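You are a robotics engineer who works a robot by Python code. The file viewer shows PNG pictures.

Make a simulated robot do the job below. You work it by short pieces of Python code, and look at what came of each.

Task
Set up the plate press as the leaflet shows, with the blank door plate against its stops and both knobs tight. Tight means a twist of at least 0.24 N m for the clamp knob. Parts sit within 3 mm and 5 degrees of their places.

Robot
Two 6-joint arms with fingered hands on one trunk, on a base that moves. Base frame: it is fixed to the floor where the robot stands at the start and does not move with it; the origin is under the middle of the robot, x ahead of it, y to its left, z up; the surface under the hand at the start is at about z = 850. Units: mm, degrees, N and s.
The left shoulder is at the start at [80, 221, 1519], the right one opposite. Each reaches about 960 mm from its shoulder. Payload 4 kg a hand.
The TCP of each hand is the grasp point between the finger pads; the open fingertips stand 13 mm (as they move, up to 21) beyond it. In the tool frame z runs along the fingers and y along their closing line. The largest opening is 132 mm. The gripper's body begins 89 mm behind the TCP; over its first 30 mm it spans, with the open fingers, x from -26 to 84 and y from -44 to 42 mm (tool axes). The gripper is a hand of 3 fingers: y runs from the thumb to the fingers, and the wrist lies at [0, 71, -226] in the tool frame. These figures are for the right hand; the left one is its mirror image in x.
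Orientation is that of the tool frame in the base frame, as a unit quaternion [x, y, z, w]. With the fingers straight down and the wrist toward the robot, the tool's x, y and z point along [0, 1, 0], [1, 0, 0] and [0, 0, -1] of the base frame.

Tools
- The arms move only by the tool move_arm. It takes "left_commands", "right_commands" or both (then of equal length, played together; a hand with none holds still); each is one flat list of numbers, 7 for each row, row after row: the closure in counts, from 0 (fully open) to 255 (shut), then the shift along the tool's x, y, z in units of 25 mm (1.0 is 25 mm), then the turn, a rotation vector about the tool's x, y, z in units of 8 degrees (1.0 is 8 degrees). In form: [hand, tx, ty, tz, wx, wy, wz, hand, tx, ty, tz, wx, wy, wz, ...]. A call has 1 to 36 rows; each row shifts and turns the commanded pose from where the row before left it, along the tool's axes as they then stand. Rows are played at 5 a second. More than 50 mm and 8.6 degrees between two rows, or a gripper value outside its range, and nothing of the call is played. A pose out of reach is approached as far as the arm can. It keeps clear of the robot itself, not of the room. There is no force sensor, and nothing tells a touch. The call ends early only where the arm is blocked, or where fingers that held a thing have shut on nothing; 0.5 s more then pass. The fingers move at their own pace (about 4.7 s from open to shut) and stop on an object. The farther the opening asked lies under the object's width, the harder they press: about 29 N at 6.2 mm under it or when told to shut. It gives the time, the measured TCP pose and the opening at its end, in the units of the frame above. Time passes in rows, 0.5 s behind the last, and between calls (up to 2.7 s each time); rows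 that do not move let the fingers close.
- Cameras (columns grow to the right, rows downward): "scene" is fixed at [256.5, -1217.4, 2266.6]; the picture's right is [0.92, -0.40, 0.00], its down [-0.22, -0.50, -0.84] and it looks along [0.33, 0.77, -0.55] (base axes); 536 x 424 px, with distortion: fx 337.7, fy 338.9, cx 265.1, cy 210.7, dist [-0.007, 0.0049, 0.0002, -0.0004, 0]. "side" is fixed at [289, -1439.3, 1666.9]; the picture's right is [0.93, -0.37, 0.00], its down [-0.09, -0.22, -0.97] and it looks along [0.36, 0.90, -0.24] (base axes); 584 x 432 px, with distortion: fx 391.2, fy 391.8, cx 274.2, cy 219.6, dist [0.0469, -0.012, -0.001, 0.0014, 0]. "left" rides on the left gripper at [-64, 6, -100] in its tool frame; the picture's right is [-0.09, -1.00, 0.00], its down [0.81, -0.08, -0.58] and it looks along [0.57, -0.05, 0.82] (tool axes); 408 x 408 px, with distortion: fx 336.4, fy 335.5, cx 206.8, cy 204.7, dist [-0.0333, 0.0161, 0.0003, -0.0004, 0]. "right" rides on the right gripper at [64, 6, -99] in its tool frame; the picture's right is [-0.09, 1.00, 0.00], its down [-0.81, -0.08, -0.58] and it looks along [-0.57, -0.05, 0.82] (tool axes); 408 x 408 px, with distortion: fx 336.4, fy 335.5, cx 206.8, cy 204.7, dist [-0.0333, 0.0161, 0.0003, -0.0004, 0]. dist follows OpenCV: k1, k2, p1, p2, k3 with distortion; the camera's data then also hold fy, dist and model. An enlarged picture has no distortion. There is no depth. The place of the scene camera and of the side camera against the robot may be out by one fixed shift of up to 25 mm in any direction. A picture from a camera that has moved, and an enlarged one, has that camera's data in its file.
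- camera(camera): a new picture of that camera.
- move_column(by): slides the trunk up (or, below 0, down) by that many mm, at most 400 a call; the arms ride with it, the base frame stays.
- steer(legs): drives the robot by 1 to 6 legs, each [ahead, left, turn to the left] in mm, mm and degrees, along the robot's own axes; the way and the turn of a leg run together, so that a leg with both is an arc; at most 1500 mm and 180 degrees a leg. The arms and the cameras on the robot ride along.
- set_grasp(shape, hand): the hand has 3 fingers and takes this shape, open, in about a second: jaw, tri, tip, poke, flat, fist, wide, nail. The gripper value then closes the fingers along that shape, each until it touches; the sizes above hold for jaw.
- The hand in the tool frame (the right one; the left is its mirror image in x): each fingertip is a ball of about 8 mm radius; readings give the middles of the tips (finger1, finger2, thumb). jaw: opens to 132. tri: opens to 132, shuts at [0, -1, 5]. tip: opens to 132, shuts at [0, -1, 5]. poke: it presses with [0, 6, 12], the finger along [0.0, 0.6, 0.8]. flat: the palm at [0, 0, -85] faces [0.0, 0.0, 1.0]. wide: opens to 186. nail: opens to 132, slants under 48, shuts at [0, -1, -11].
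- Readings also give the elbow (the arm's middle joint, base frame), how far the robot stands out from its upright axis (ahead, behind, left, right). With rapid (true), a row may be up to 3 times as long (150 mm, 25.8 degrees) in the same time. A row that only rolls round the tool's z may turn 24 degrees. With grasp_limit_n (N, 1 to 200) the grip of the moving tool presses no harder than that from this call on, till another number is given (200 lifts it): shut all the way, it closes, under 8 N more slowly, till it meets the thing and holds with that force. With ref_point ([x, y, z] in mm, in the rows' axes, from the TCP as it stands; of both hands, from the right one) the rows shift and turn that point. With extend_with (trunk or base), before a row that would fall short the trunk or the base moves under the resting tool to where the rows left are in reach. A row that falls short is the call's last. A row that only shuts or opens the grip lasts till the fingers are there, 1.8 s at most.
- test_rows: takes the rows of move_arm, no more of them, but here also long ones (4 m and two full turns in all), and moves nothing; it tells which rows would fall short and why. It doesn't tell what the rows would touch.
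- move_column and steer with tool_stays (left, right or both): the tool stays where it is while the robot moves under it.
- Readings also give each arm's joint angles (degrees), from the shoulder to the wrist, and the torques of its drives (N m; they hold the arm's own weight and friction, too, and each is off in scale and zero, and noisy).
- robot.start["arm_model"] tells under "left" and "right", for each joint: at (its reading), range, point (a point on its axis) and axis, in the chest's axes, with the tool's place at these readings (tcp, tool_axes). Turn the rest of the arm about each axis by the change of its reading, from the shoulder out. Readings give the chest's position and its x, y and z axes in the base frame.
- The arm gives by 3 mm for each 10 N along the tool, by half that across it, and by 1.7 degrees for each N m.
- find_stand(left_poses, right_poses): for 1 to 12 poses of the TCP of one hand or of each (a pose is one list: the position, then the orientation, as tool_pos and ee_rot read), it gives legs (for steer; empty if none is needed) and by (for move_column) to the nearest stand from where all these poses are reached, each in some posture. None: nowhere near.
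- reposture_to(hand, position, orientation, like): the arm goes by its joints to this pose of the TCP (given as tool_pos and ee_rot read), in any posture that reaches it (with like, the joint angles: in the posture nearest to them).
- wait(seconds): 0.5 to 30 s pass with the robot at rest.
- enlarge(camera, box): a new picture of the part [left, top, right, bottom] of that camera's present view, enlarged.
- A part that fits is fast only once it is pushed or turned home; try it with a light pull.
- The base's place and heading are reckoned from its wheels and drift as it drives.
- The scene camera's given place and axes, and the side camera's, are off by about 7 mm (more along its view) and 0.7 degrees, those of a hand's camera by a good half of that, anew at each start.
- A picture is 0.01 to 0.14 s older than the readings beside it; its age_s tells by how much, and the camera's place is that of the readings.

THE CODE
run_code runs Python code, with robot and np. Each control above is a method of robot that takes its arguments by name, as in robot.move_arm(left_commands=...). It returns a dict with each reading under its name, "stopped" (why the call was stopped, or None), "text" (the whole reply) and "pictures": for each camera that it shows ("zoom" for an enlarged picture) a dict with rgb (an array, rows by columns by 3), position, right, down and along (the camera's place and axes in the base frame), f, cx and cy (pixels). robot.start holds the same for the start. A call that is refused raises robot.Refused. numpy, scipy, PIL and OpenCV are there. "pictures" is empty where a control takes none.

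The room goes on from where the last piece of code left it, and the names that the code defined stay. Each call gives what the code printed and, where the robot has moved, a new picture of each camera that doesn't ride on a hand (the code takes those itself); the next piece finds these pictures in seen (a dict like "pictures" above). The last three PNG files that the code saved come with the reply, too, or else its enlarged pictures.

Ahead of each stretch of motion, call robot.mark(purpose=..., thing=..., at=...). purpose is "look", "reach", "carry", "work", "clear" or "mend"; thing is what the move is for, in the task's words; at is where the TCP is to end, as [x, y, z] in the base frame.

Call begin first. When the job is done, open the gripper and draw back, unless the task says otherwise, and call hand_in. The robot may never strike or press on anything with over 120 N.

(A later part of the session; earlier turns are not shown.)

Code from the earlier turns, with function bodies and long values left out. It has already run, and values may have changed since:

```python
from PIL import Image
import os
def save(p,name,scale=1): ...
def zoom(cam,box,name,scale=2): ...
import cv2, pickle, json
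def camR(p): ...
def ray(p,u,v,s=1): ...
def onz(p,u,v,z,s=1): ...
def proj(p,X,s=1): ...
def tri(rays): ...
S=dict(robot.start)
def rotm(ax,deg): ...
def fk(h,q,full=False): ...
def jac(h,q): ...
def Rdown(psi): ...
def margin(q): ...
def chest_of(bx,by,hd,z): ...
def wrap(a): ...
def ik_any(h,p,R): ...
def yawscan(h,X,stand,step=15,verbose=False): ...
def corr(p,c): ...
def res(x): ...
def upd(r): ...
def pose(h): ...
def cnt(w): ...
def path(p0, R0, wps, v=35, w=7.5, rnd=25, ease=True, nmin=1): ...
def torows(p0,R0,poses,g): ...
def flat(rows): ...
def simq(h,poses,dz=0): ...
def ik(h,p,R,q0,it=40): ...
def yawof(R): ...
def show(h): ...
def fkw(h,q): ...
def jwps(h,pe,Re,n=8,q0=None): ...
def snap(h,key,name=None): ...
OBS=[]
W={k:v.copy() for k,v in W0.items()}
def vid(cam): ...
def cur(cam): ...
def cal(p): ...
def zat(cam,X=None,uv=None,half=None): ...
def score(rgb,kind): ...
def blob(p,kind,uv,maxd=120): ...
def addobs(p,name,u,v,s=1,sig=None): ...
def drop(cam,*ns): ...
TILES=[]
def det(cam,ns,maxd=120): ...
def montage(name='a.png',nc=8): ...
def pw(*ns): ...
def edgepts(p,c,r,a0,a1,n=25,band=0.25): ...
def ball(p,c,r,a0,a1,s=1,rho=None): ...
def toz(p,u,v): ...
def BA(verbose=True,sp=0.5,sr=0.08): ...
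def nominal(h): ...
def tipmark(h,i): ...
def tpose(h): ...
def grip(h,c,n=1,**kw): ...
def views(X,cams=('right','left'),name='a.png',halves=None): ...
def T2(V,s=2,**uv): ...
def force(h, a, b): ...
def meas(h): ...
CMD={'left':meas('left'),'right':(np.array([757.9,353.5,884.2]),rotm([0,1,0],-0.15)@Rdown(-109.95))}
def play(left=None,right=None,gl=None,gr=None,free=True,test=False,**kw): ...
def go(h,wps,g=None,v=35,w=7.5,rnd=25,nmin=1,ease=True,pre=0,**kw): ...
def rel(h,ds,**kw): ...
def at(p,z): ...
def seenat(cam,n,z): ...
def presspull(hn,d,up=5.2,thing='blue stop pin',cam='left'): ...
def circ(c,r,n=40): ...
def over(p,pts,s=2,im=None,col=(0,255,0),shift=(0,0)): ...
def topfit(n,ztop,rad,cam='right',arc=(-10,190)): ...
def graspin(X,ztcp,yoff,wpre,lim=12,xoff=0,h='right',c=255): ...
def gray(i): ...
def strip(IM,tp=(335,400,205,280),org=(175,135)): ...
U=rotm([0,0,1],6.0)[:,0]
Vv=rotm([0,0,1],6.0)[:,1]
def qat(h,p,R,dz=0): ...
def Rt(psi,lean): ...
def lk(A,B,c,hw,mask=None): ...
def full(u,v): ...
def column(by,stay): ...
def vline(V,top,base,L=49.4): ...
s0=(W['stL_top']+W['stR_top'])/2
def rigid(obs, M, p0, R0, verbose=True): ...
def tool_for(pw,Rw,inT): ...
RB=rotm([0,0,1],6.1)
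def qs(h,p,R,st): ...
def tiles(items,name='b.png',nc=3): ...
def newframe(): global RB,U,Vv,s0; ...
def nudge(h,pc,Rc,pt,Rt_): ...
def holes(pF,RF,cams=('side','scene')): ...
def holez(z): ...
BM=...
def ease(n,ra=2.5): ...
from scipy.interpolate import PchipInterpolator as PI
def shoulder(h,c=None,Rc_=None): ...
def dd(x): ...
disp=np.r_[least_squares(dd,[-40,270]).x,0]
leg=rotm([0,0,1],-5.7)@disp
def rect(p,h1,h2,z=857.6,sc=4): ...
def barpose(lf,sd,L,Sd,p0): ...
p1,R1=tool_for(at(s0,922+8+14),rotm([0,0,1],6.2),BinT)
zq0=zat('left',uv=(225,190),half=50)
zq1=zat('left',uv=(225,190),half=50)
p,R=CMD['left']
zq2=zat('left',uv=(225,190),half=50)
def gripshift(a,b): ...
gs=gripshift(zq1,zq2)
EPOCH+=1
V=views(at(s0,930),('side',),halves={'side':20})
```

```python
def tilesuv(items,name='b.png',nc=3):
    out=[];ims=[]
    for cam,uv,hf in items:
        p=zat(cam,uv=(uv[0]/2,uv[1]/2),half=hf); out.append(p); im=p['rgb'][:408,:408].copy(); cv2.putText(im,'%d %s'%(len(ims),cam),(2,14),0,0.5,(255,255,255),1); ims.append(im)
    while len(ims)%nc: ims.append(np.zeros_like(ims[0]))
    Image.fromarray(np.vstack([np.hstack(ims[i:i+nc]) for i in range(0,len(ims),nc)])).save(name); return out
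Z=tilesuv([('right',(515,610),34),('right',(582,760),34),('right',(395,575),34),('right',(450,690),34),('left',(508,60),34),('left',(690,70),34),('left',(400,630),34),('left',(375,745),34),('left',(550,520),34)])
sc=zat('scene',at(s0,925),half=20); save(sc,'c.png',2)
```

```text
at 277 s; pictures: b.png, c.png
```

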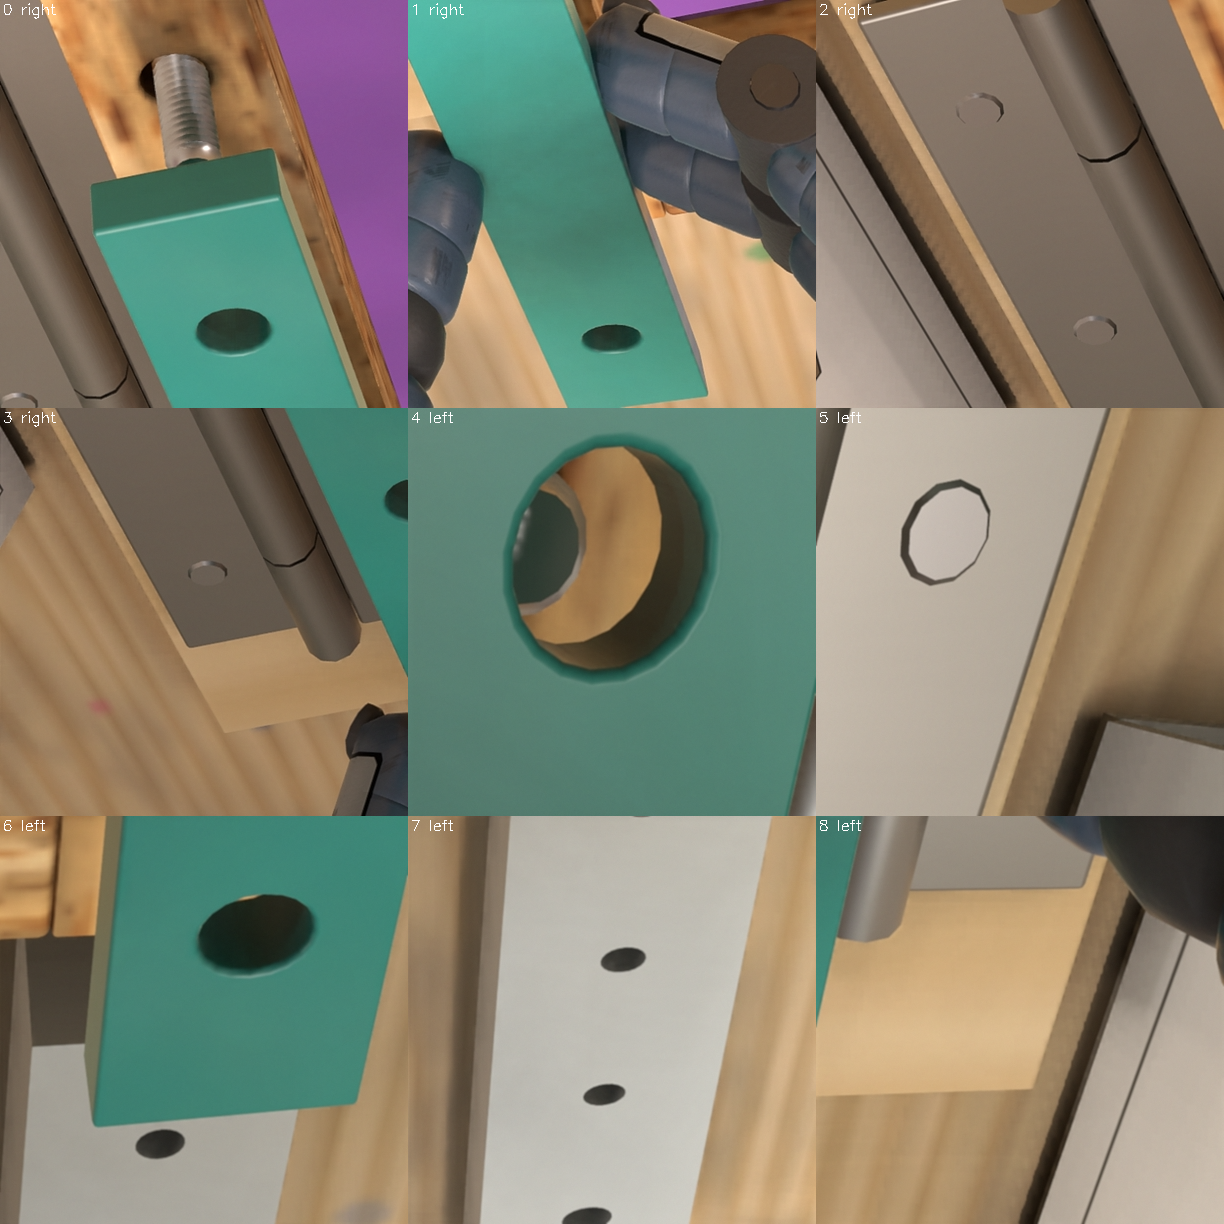

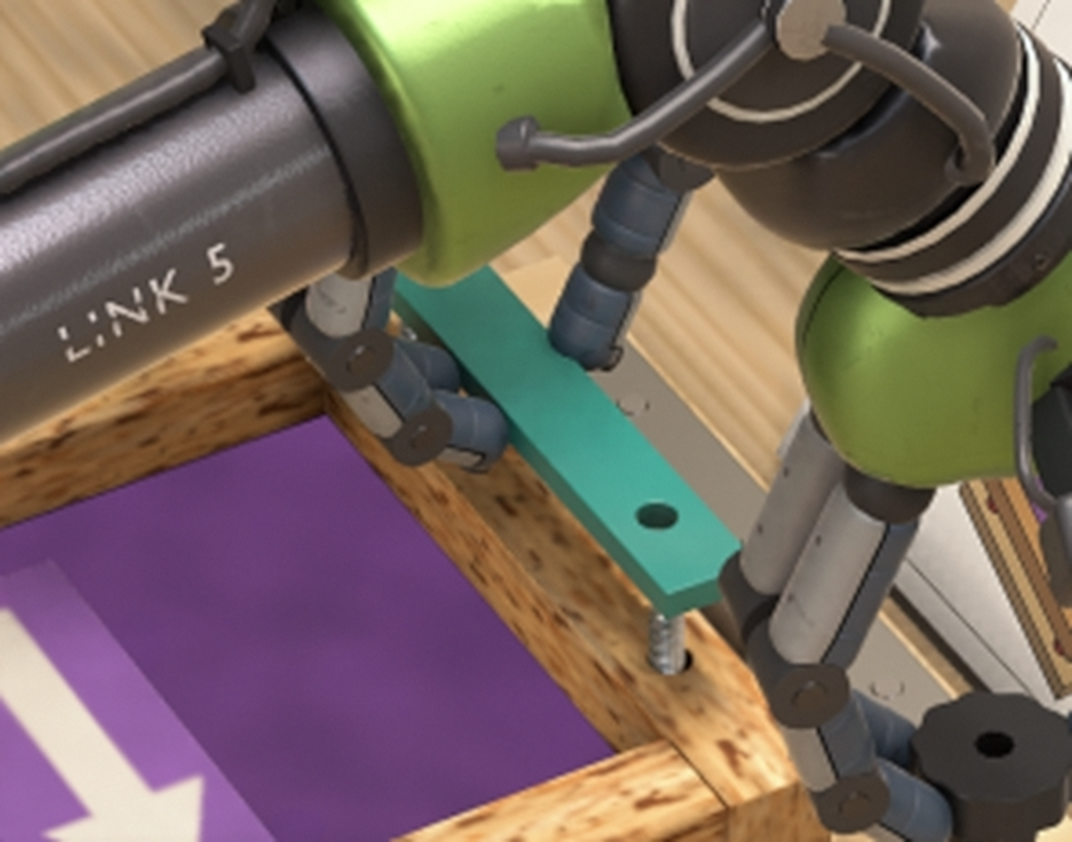

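```python
def tz(i,x,y,Z_=None): return ((Z_ or Z)[i],x-408*(i%3),y-408*(i//3),1)
sd=V['side']; lf=cur('left')
det('right',['phb3','phb2']); TILES.clear()
addobs(Z[7],'phb2',623-408,959.5-816);addobs(Z[7],'phb3',604.5-408,1094.5-816);addobs(Z[8],'cBR',1032-816,1089-816);addobs(Z[3],'cBL',226,733-408);addobs(Z[3],'pink',99,706-408)
addobs(Z[4],'stL_top',120,137,sig=0.0015)
new={'rv1':[tz(2,980,110),(sd,1077,829,2),(sc,886,686,2)],'rv2':[tz(2,1095,331),(sd,913,704,2),(sc,631,404,2)],'rv3':[tz(3,208,574),tz(5,948,531),(sd,759,587,2)],
 'B1h2':[tz(0,234,331.5),tz(6,256.5,935),(sd,745,470,2),(sc,657,516,2)],'B1h1':[tz(1,611.5,338.5),tz(4,610,559),(sd,436,240,2)],
 'B1c2':[tz(0,94,236),tz(6,357,1104),(sd,874,512,2)],'B1c3':[tz(0,280,197),tz(6,94,1128),(sd,748,534,2),(sc,668,594,2)]}
for n,os_ in new.items():
    W[n]=tri([ray(cal(p),u,v,s) for p,u,v,s in os_])[0]
    for p,u,v,s in os_: addobs(p,n,u,v,s)
W2={k:v.copy() for k,v in W.items()}
BA(); newframe()
obs=[(p,n[2:],u,v,s) for n,os_ in new.items() if n[0]=='B' for p,u,v,s in os_]
pB,RBr=rigid(obs,BM,at(s0,947),RB)
for h,k in(('h2','stR_top'),('h1','stL_top')): print(h,RB.T@(pB+RBr@(BM[h]-[0,0,8])-W[k]),RB.T@(W['B1'+h]-W[k]))
print('stud R side',RB.T@(onz(cal(sd),761,611,922,2)-W['stR_top']),'right',RB.T@(onz(cal(Z[0]),193,159,922)-W['stR_top']))
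print(dd(np.zeros(2)))
```

```text
rms 1.10 bad [('scene', 'rv2', [14.2, 15.0])]
{'scene': [-16.9, -0.28, -22.4, 0.1, 0.48, 0.08], 'side': [-19.57, -2.97, -11.44, 0.12, -0.06, 0.32], 'left': [-6.27, 0.96, -8.0, 0.16, -0.04, -0.23], 'right': [-1.43, -4.01, -3.83, -0.0, 0.36, -0.22]} {0: array([ 3.26, -2.43, -0.26]), 1: array([ 0.99, -2.65, -0.11]), 2: array([ 3.19, -0.03, -0.36])}
{'right@191.7': [0.08, -0.3, 0.27, 0.13, -0.01, -0.02], 'left@276.7': [0.36, -0.35, 0.71, 0.02, 0.05, -0.09], 'right@276.7': [0.46, -0.08, 0.0, -0.02, 0.0, 0.0]}
studs [879.62 342.16 922.  ] [892.2  222.81 921.96] yaw 6.0137649794352335 120.01463352773034
yaws 5.752134478109485 5.778290698968514
p [883.75 283.91 947.2 ] yaw,pitch,roll [ 6.07  1.68 -0.01] res [('right', 'h2', 0.1), ('left', 'h2', 0.4), ('side', 'h2', 0.1), ('scene', 'h2', 0.2), ('right', 'h1', 0.1), ('left', 'h1', 0.7), ('side', 'h1', 0.1), ('right', 'c2', 0.3), ('left', 'c2', 0.2), ('side', 'c2', 0.8), ('right', 'c3', 0.2), ('left', 'c3', 0.2), ('side', 'c3', 0.3), ('scene', 'c3', 0.5)]
h2 [-2.18  1.64 17.25] [-1.98  1.27 25.41]
h1 [-2.3   1.62 17.2 ] [-2.04  2.28 24.99]
stud R side [0.3  0.46 0.04] right [-0.7  -2.61  0.04]
[np.float64(2.1313454669500516), np.float64(0.2137075728749096)]
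at 277 s; pictures: 856_zoom.png, 857_zoom.png
```

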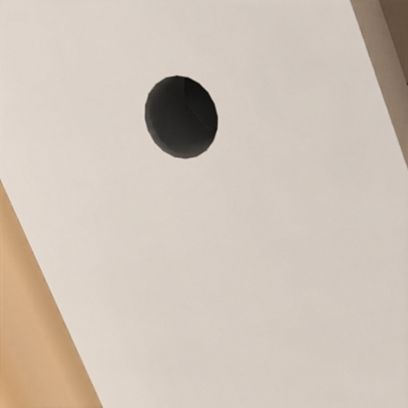

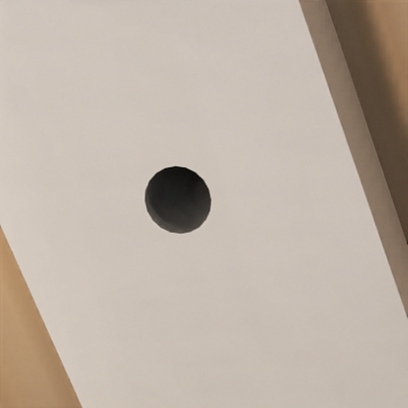

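```python
OBS[:]=[o for o in OBS if not(o[0]=='scene' and o[1]=='rv2')]; addobs(sc,'rv3',631,404,2); BA(); newframe()
pB,RBr=rigid(obs,BM,at(s0,947),RB)
d=W['stL_top']-W['stR_top']; sy=np.degrees(np.arctan2(-d[0],d[1]))
pt=at(s0,922+8+3.0); RBt=rotm([0,0,1],sy)
go('left',[nudge('left',pB,RBr,pt,RBt)],v=5,w=1,free=False)
def barholes(z):
    out=[]
    for k in('stR_top','stL_top'):
        rs=[];X=at(W[k],z)
        for c,hf in(('right',34),('side',12),('scene',12)):
            if c=='scene' and k=='stL_top': continue
            p=zat(c,X,half=hf); b=blob(p,'dark',proj(cal(p),X)[0],25)
            if b is not None: rs.append(ray(cal(p),*b[1]))
        out.append(rs)
    return out
Z=tiles([('right',at(W['stR_top'],926),34),('right',at(W['stL_top'],926),34),('left',at(W['stL_top'],930),34),('left',at(W['stR_top'],933),34),('left','rv3',34),('left','cBR',34)])
V=views(at(s0,925),('side',),halves={'side':20}); print(gripshift(zq2,zat('left',uv=(225,190),half=50)))
```

```text
rms 0.55 bad []
{'scene': [-16.89, 1.07, -22.11, 0.14, 0.47, 0.07], 'side': [-19.69, -2.61, -11.17, 0.13, -0.06, 0.31], 'left': [-6.25, 0.95, -7.98, 0.15, -0.05, -0.24], 'right': [-1.44, -4.0, -3.8, -0.0, 0.36, -0.22]} {0: array([ 3.3 , -2.43, -0.27]), 1: array([ 1.02, -2.61, -0.11]), 2: array([ 3.19, -0.  , -0.36])}
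{'right@191.7': [0.08, -0.31, 0.27, 0.13, -0.01, -0.02], 'left@276.7': [0.35, -0.38, 0.7, 0.01, 0.04, -0.09], 'right@276.7': [0.44, -0.1, 0.0, -0.02, 0.0, 0.01]}
studs [879.62 342.17 922.  ] [892.22 222.84 921.96] yaw 6.030227194874431 119.99783134704282
yaws 5.753666767269362 5.781660691455461
p [883.76 283.91 947.17] yaw,pitch,roll [ 6.07  1.7  -0.02] res [('right', 'h2', 0.1), ('left', 'h2', 0.4), ('side', 'h2', 0.1), ('scene', 'h2', 0.2), ('right', 'h1', 0.1), ('left', 'h1', 0.7), ('side', 'h1', 0.1), ('right', 'c2', 0.3), ('left', 'c2', 0.2), ('side', 'c2', 0.8), ('right', 'c3', 0.2), ('left', 'c3', 0.2), ('side', 'c3', 0.3), ('scene', 'c3', 0.4)]
left t 277.9 p [883.7 286.7 934.3] yaw -173.6 lean [9.65, 1.03] w 24.3 tips [[-11.8, 17.7, 5.2], [11.7, 18.7, 4.1], [0.5, -19.6, 3.0]] 
   q [-31.9, 7.2, 0.0, 77.1, -35.6, -45.2, -130.7] tq [-1.49, 9.41, -0.42, 7.86, -0.49, 0.85, 0.12] chest [341.2, 235.8, 1584.2]
   meas [883.28 288.17 934.76] off [-0.82  1.19 -0.09] [-0.19, 0.19, 0.08]
[[ 0.51  0.3 ]
 [-0.41  0.83]]
at 278 s; pictures: scene, side, b.png, a.png
```

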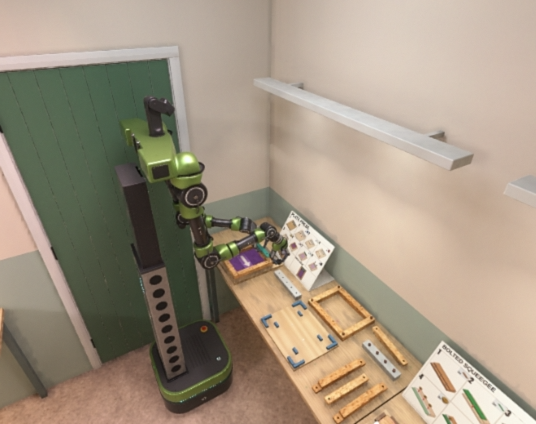

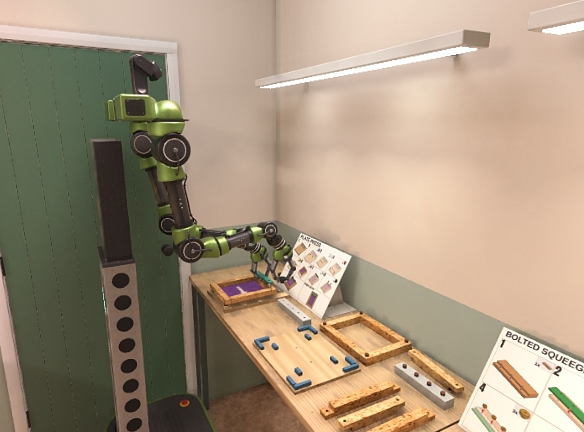

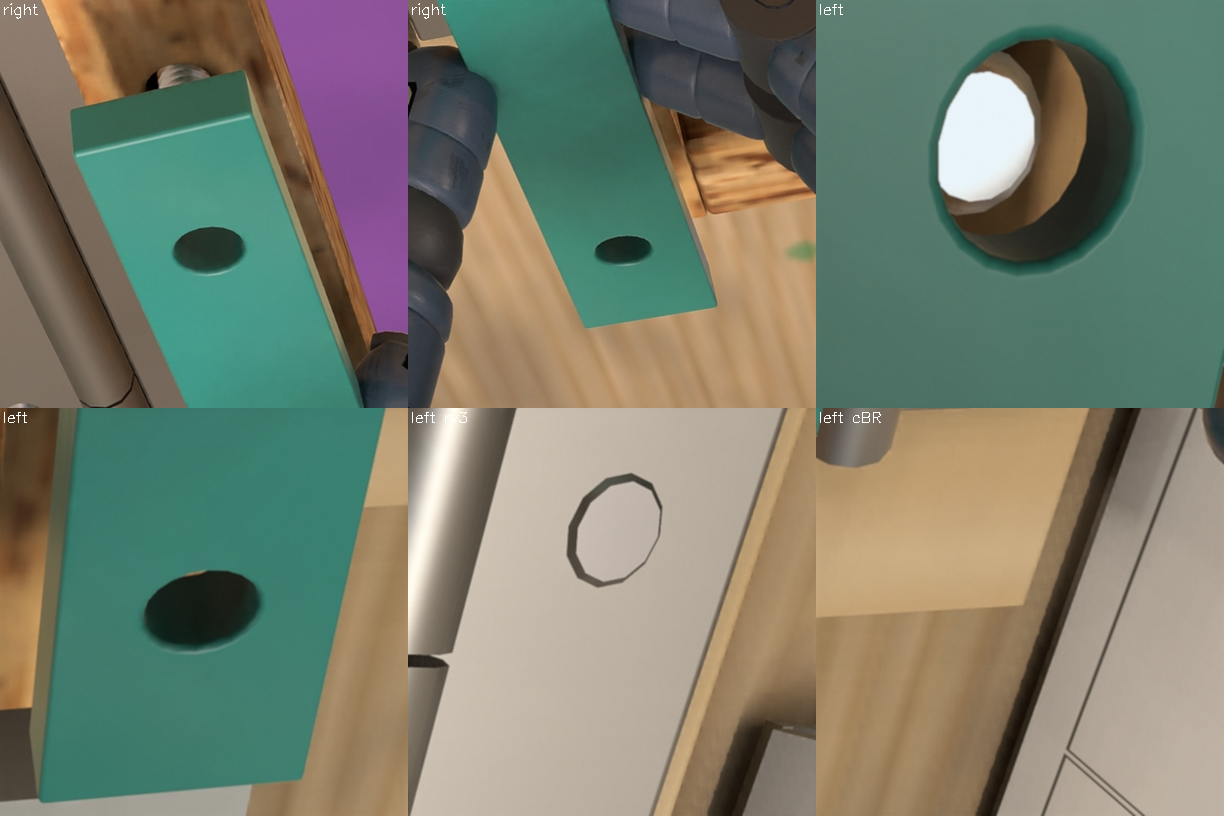

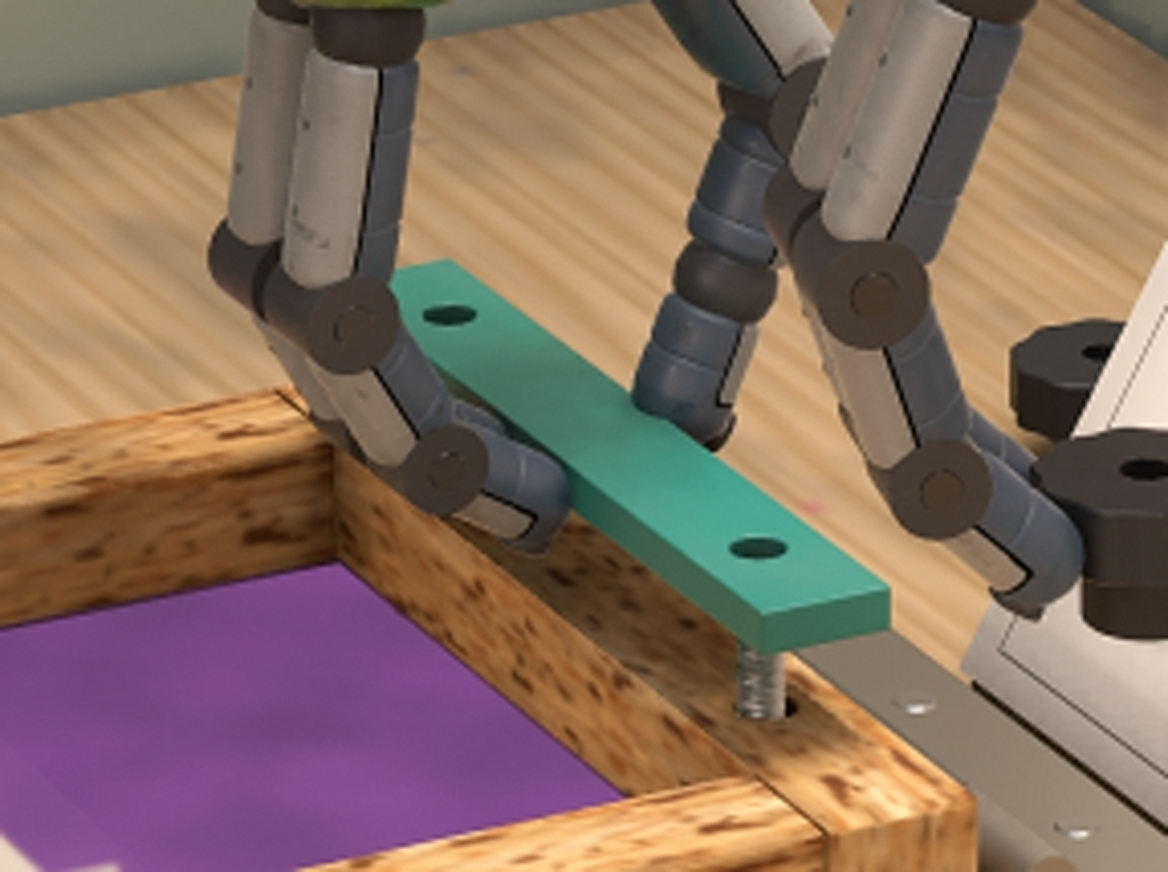

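```python
sd=V['side']
addobs(Z[4],'rv3',618-408,530-408); addobs(Z[5],'cBR',1023-816,604-408); addobs(Z[2],'stL_top',980-816,136,sig=0.001)
det('right',['phb3','phb2']); TILES.clear()
new={'B2h2':[tz(0,209,251),tz(3,202.5,612),(sd,758,547.5,2)],'B2h1':[tz(1,623,250.5),tz(2,1036,151),(sd,449,315,2)],'B2c2':[tz(0,75,156),tz(3,302,779),(sd,889,588,2)],'B2c3':[tz(0,253,114),tz(3,40,804),(sd,763,614,2)]}
for n,os_ in new.items():
    W[n]=tri([ray(cal(p),u,v,s) for p,u,v,s in os_])[0]
    for p,u,v,s in os_: addobs(p,n,u,v,s)
BA(verbose=False); newframe()
obs=[(p,n[2:],u,v,s) for n,os_ in new.items() for p,u,v,s in os_]
pB,RBr=rigid(obs,BM,at(s0,933),RB)
for h,k in(('h2','stR_top'),('h1','stL_top')): print(h,RB.T@(pB+RBr@(BM[h]-[0,0,8])-W[k]),RB.T@(W['B2'+h]-W[k]))
print('left only',RB.T@(onz(cal(Z[2]),220,151,pB[2])-onz(cal(Z[2]),164,136,922)))
save(Z[2],'a.png',1)
```

```text
studs [879.5  342.82 921.93] [892.2  223.28 921.91] yaw 6.063455382665445 120.2113199634493
yaws 5.774525833055973 5.792445694092742
p [885.54 283.04 933.4 ] yaw,pitch,roll [ 6.05  0.28 -0.13] res [('right', 'h2', 0.2), ('left', 'h2', 0.5), ('side', 'h2', 0.0), ('right', 'h1', 0.0), ('left', 'h1', 0.9), ('side', 'h1', 0.1), ('right', 'c2', 0.2), ('left', 'c2', 0.2), ('side', 'c2', 0.5), ('right', 'c3', 0.2), ('left', 'c3', 0.3), ('side', 'c3', 0.4)]
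h2 [-0.37  0.11  3.64] [-0.29 -0.38 11.83]
h1 [-0.34 -0.11  3.33] [-0.2   0.76 10.9 ]
left only [-0.34  0.77 11.4 ]
at 278 s; pictures: a.png
```

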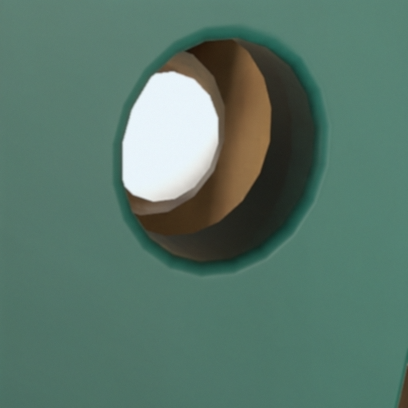

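```python
rel('left',[np.array([0,0,-7.5])+0.3*U-0.2*Vv],v=1.8,free=False)
Z=tiles([('right',at(W['stR_top'],922),34),('right',at(W['stL_top'],922),34),('left',at(W['stL_top'],925),34)])
V=views(at(s0,925),('side',),halves={'side':20}); print(gripshift(zq2,zat('left',uv=(225,190),half=50)))
```

```text
left t 279.4 p [884.8 286.9 927.4] yaw -173.7 lean [9.73, 0.94] w 24.3 tips [[-11.8, 17.7, 5.2], [12.2, 18.4, 4.6], [0.5, -19.6, 3.0]] 
   q [-31.9, 7.6, 0.0, 75.4, -36.4, -44.1, -129.5] tq [-0.73, 9.77, -0.71, 7.5, -0.44, 0.84, 0.08] chest [341.4, 235.5, 1584.2]
   meas [883.8  287.55 926.71] off [-0.62  0.74 -0.64] [-0.18, 0.14, -0.07]
[[ 0.54  0.4 ]
 [-0.66  0.7 ]]
at 279 s; pictures: scene, side, b.png, a.png
```

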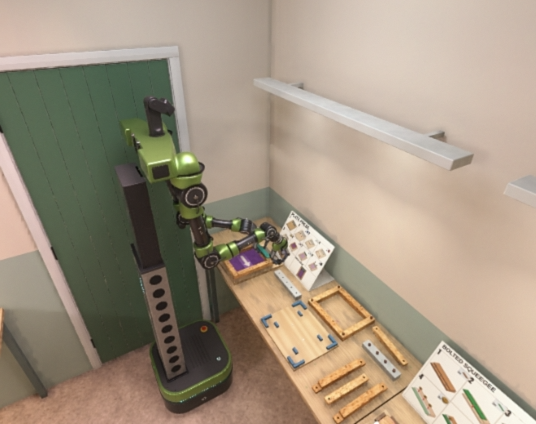

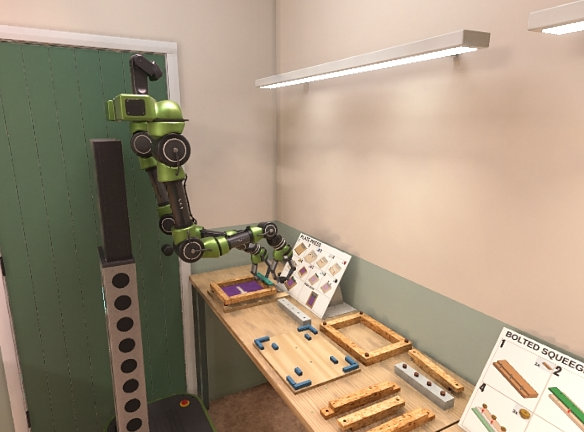

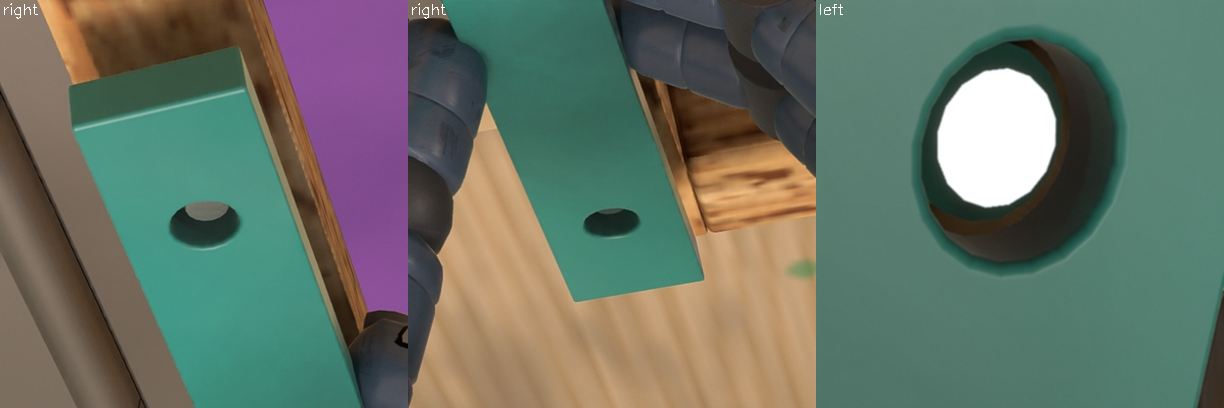

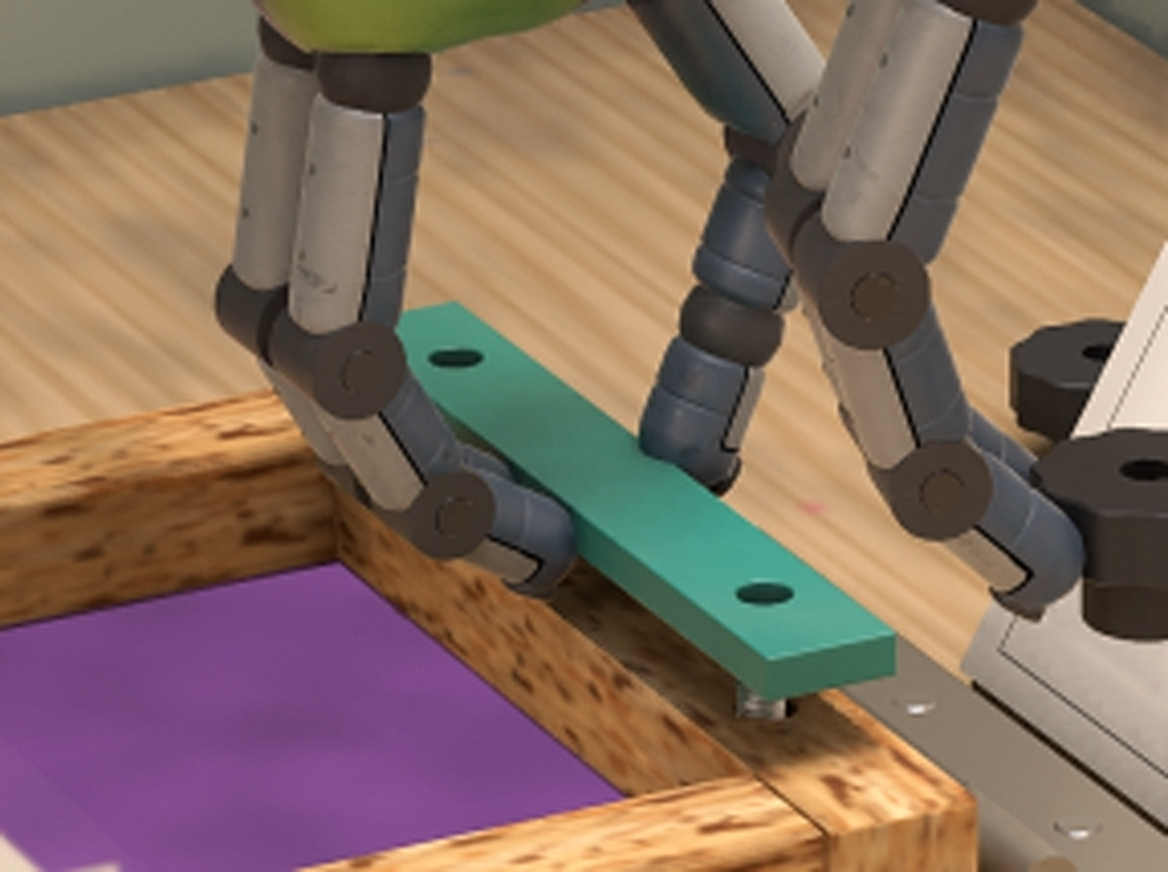

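```python
rel('left',[np.array([0,0,-9.0])-0.4*U],v=2.5,free=False)
Vq=views(at(s0,920),('side',),halves={'side':20}); os.replace('a.png','c.png') if 'os' in globals() else Image.open('a.png').save('c.png')
robot.mark(purpose='clear',thing='clamp bar',at=at(CMD['left'][0],945).tolist())
play(left=[CMD['left']],gl=cnt(46),free=False)
Z=tiles([('right',at(W['stR_top'],915),34),('right',at(W['stL_top'],915),34),('left',at(W['stL_top'],915),34)])
V=views(at(s0,920),('side',),halves={'side':20})
```

```text
left t 280.8 p [883.1 287.1 918.3] yaw -173.7 lean [9.65, 1.01] w 24.9 tips [[-11.8, 17.7, 5.2], [12.2, 18.4, 4.6], [0.3, -18.6, 1.5]] 
   q [-31.8, 7.8, 0.0, 73.6, -37.4, -42.8, -128.2] tq [-0.81, 9.11, -0.57, 7.53, -0.43, 0.84, 0.12] chest [341.3, 235.5, 1584.2]
   meas [883.18 287.2  917.5 ] off [-0.84  0.43 -0.85] [-0.17, 0.2, -0.05]
left t 282.2 p [883.9 288.  917.6] yaw -173.7 lean [9.65, 1.01] w 45.6 tips [[-11.8, 29.6, 4.9], [12.4, 30.6, 5.0], [0.2, -30.9, 3.7]] 
   q [-31.8, 7.9, 0.0, 73.4, -37.4, -42.7, -128.1] tq [-0.72, 9.29, -0.33, 7.35, -0.33, 0.61, 0.07] chest [341.2, 235.6, 1584.2]
   meas [883.61 287.48 916.73] off [-0.41  0.71 -1.62] [-0.22, 0.11, -0.03]
at 282 s; pictures: scene, side, c.png, b.png, a.png
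```

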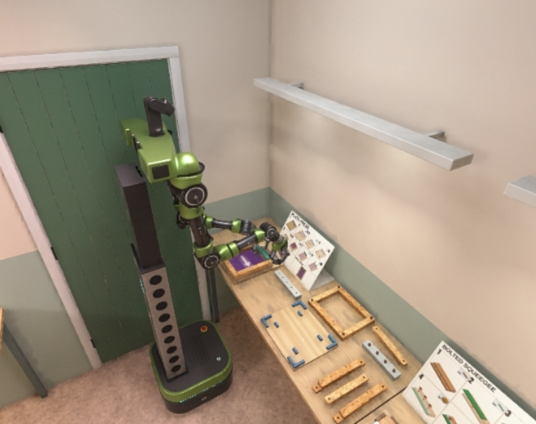

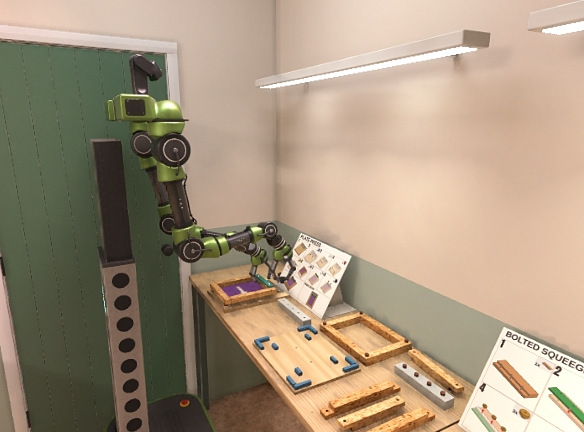

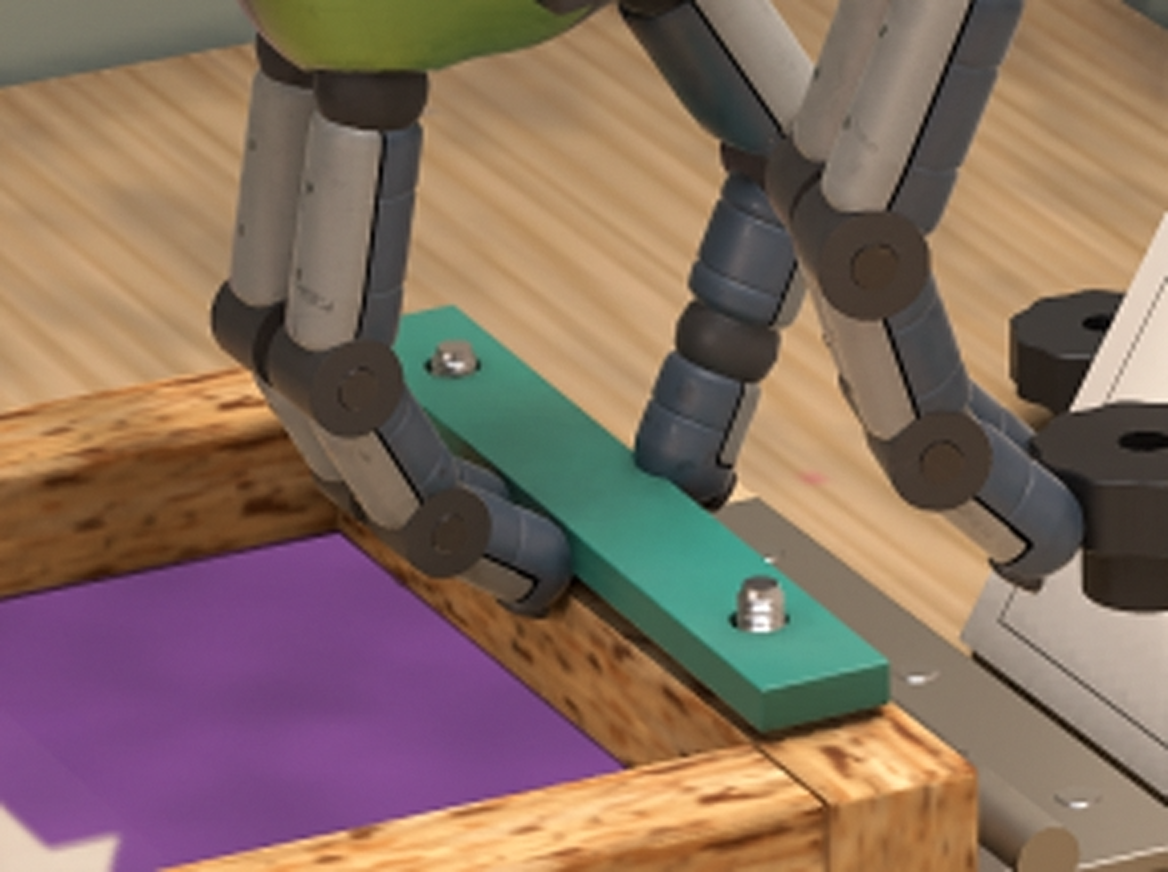

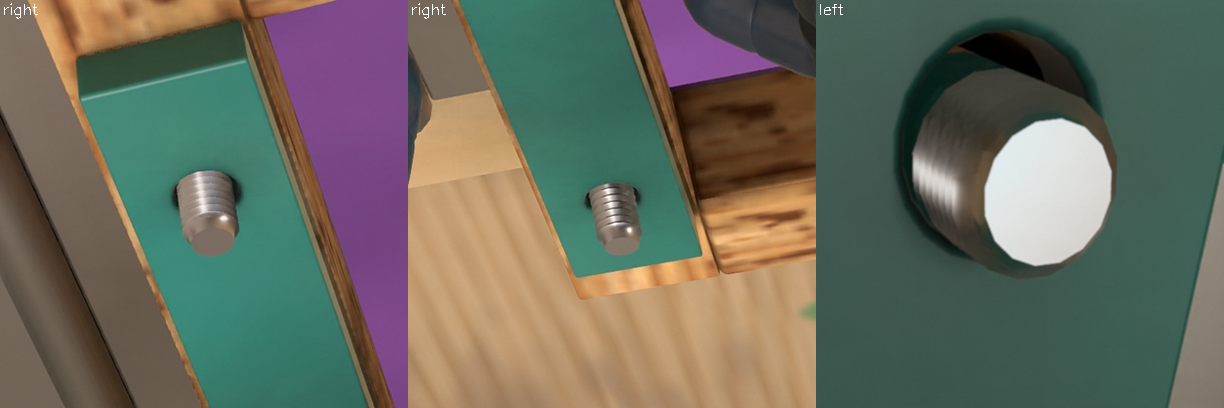

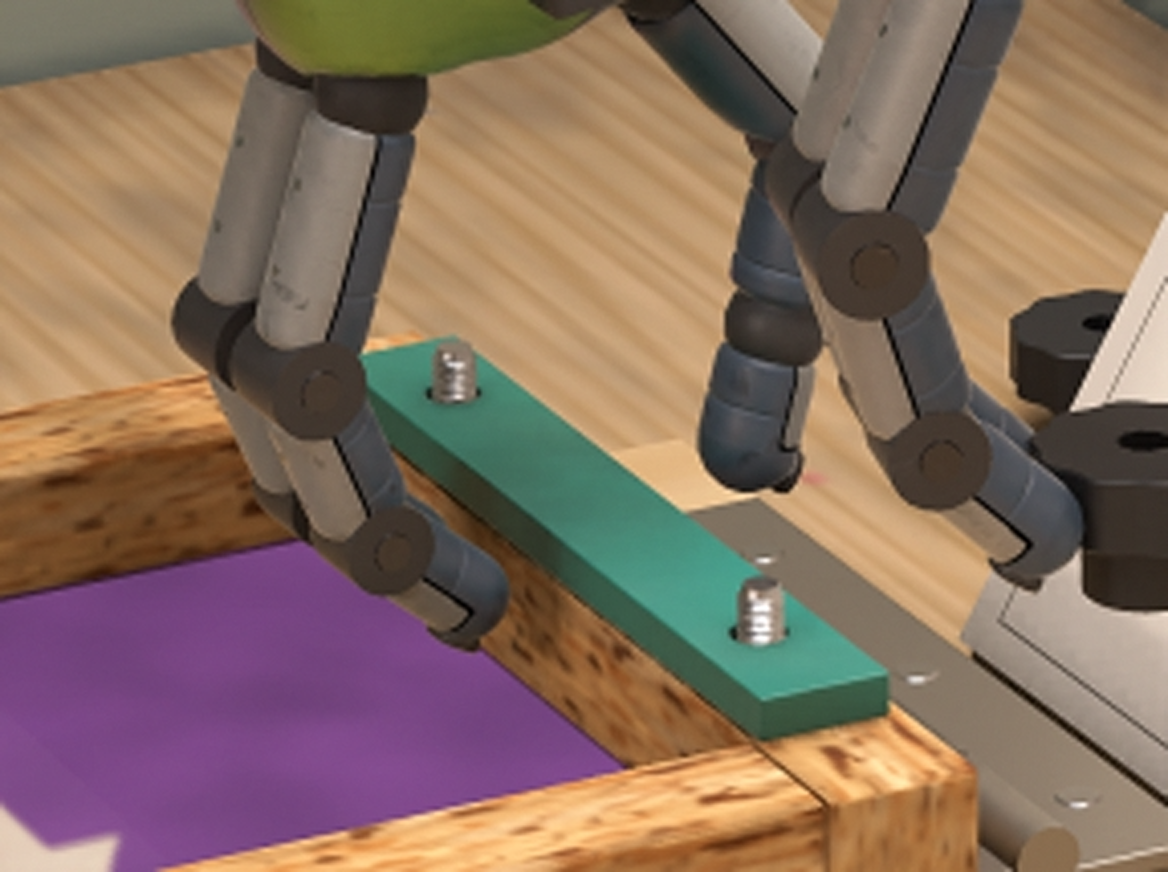

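```python
sd=V['side']
addobs(Z[0],'stR_top',212,238);addobs(Z[1],'stL_top',622-408,244);addobs(Z[2],'stL_top',1048-816,191);addobs(sd,'stR_top',761,583,2);addobs(sd,'stL_top',454,346,2)
det('right',['phb3','phb2']); TILES.clear(); BA(); newframe()
print('bar top',T2({'side':sd},side=(761,701)) if 0 else tri([ray(cal(sd),761,701,2),ray(cal(Z[0]),248,59)]),tri([ray(cal(sd),888,675,2),ray(cal(Z[0]),81,101)]))
def knobtool(h,zt=-2.6):
    tp,R=tpose(h); X=tp+R@[0,1,zt]; p=zat(h,X,half=34); g=cv2.GaussianBlur(p['rgb'].mean(2).astype(np.float32),(0,0),2)
    c=proj(cal(p),X)[0]; yy,xx=np.mgrid[:408,:408]; near=np.hypot(xx-c[0],yy-c[1])<150
    lo=np.percentile(g[near],3); hi=np.percentile(g[near],70); m=(g<lo+0.6*(hi-lo))&near
    n,lab,st,ce=cv2.connectedComponentsWithStats(m.astype(np.uint8)); i=1+np.argmax(st[1:,4]); hull=cv2.convexHull(np.argwhere(lab==i)[:,::-1].astype(np.int32)); M=cv2.moments(hull)
    o,d=ray(cal(p),M['m10']/M['m00'],M['m01']/M['m00']); o=R.T@(o-tp); d=R.T@d; return o+d*(zt-o[2])/d[2]
KinR=knobtool('right'); print(KinR)
sR=W['stR_top']; sL=W['stL_top']; RS=Rdown(-165)
robot.mark(purpose='carry',thing='clamp knob',at=at(sR,942).tolist())
p,R=CMD['left']; up=path(p,R,[(at(p,948),Rt(-173,-4))],v=9,ease=False,nmin=4)
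fp=PI([0,0.2,0.47,1],[up[-1][0],[872,335,957],[880,405,957],[940,472,990]])
pl=up+[(fp(s),rotm([0,1,0],-9*np.sin(np.pi*s)**2)@Rt(-173+333*s,-4*max(0,1-5*s))) for s in ease(30)]
p,R=CMD['right']; pr=path(p,R,[(at(sR-RS@KinR,965),RS),(at(sR-RS@KinR,950),RS)],v=[18,8],w=4,rnd=15); pr=[(p,R)]*(len(pl)-len(pr))+pr
q=simq('left',pl); print(q[:,2].min(),q[:,4].min(),q[-1],simq('right',pr)[-1],len(pl))
play(left=pl,right=pr,test=True)
```

```text
rms 0.55 bad []
{'scene': [-17.0, 1.27, -22.41, 0.14, 0.47, 0.03], 'side': [-19.18, -2.67, -11.49, 0.13, -0.08, 0.29], 'left': [-6.19, 0.9, -7.74, 0.13, -0.05, -0.24], 'right': [-1.39, -4.0, -3.83, 0.01, 0.36, -0.22]} {0: array([ 3.11, -2.6 , -0.24]), 1: array([ 0.82, -2.6 , -0.07]), 2: array([ 3.07,  0.03, -0.32])}
{'right@277.9': [0.23, -0.05, 0.1, 0.0, 0.04, -0.02], 'left@282.2': [0.49, -0.26, -0.21, 0.01, 0.02, 0.01], 'right@282.2': [0.28, 0.07, -0.17, -0.0, 0.02, 0.03]}
studs [879.44 342.65 921.85] [891.98 222.78 921.8 ] yaw 5.9731604332167985 120.52412406860225
yaws 5.806364380437592 5.799400744229532
bar top (array([882.41, 198.03, 912.59]), [np.float64(0.2444003209836047), np.float64(0.24440032098358971)]) (array([906.22, 201.65, 911.85]), [np.float64(0.2790273725772416), np.float64(0.2790273725771463)])
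[ 0.45  1.67 -2.6 ]
60.91700814234884 -116.19613037344187 [ -1.51  15.49  77.74  18.18 -57.2  151.09   0.    20.91] [ -19.62    7.62   81.55   -8.5   -50.04 -166.71    0.01    5.29] 34
34 rows; left hand would fall short: row 18, 19, 20 (row 18: joint 5 at its end (1 is at the shoulder); short by 5.0 mm and 6.0 degrees; another posture of the arm reaches the last pose; with extend_with the robot looks for a place from which the rows are in reach)
left fingertips at the last pose, as now bent (base frame): [[915.0, 493.0, 984.0], [906.0, 471.0, 984.0], [968.0, 461.0, 985.0]]
right fingertips at the last pose, as now bent (base frame): [[874.0, 207.0, 945.0], [869.0, 231.0, 945.0], [914.0, 230.0, 946.0]]
at 282 s; pictures: scene, side, 896_zoom.png, 897_zoom.png, 898_zoom.png
```

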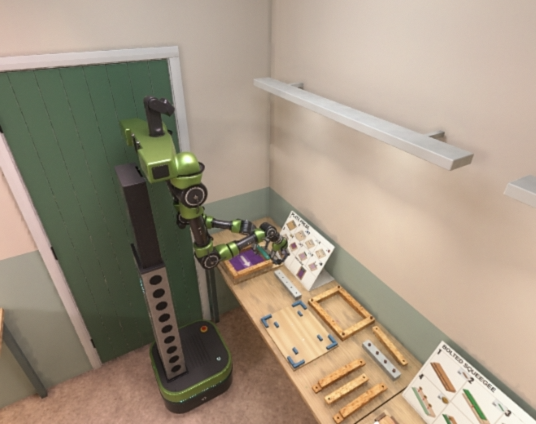

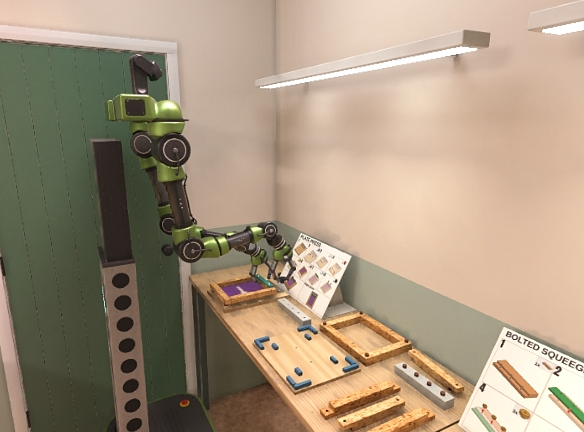

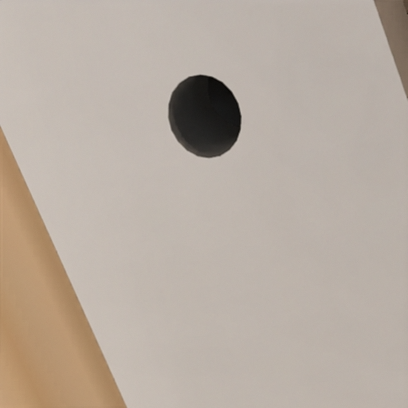

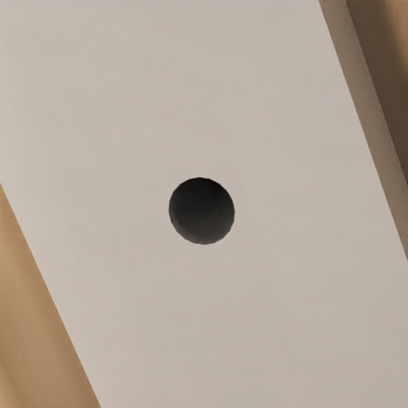

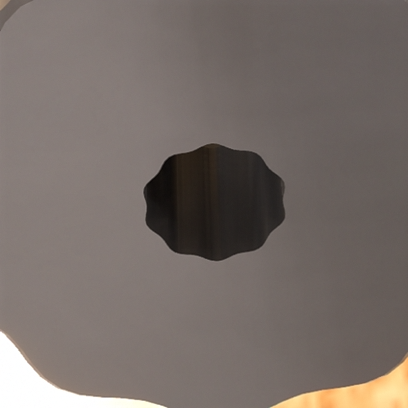

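```python
fp=PI([0,0.2,0.47,1],[up[-1][0],[887,340,956],[903,410,956],[940,472,990]])
pl=up+[(fp(s),rotm([0,1,0],-10*np.sin(np.pi*s)**2)@Rt(-173+333*s,-4*max(0,1-5*s))) for s in ease(30)]
play(left=pl,right=pr,rapid=True)
V=views(at(sR,930),('left','side','right'),halves={'side':10,'left':34,'right':110})
```

```text
left t 290.5 p [938.9 471.2 989.1] yaw 160.2 lean [0.25, 0.04] w 46.3 tips [[-11.8, 29.6, 4.9], [12.4, 30.6, 5.0], [0.1, -31.6, 3.7]] 
   q [-1.6, 14.4, 0.0, 79.6, 17.9, -57.5, 151.4] tq [-1.31, 10.37, -0.34, 7.98, 0.19, 0.69, 0.04] chest [341.4, 236.4, 1583.5]
   meas [939.23 472.07 989.31] off [-0.77  0.07 -0.69] [0.07, -0.23, 0.15]
right t 290.5 p [892.7 224.6 949.6] yaw -165.2 lean [-0.02, 0.16] w 28.4 tips [[12.1, 23.2, 5.0], [-11.9, 20.2, 5.6], [-0.5, -22.1, 3.6]] 
   q [-19.9, 6.8, 0.0, 82.8, -8.8, -50.3, -166.1] tq [4.47, 17.93, 0.81, 8.94, 0.2, 0.5, 0.12] chest [341.4, 236.4, 1583.5]
   meas [893.31 224.15 949.78] off [-0.17  0.5  -0.22] [0.07, -0.02, -0.2]
at 291 s; pictures: scene, side, a.png, b.png, c.png
```

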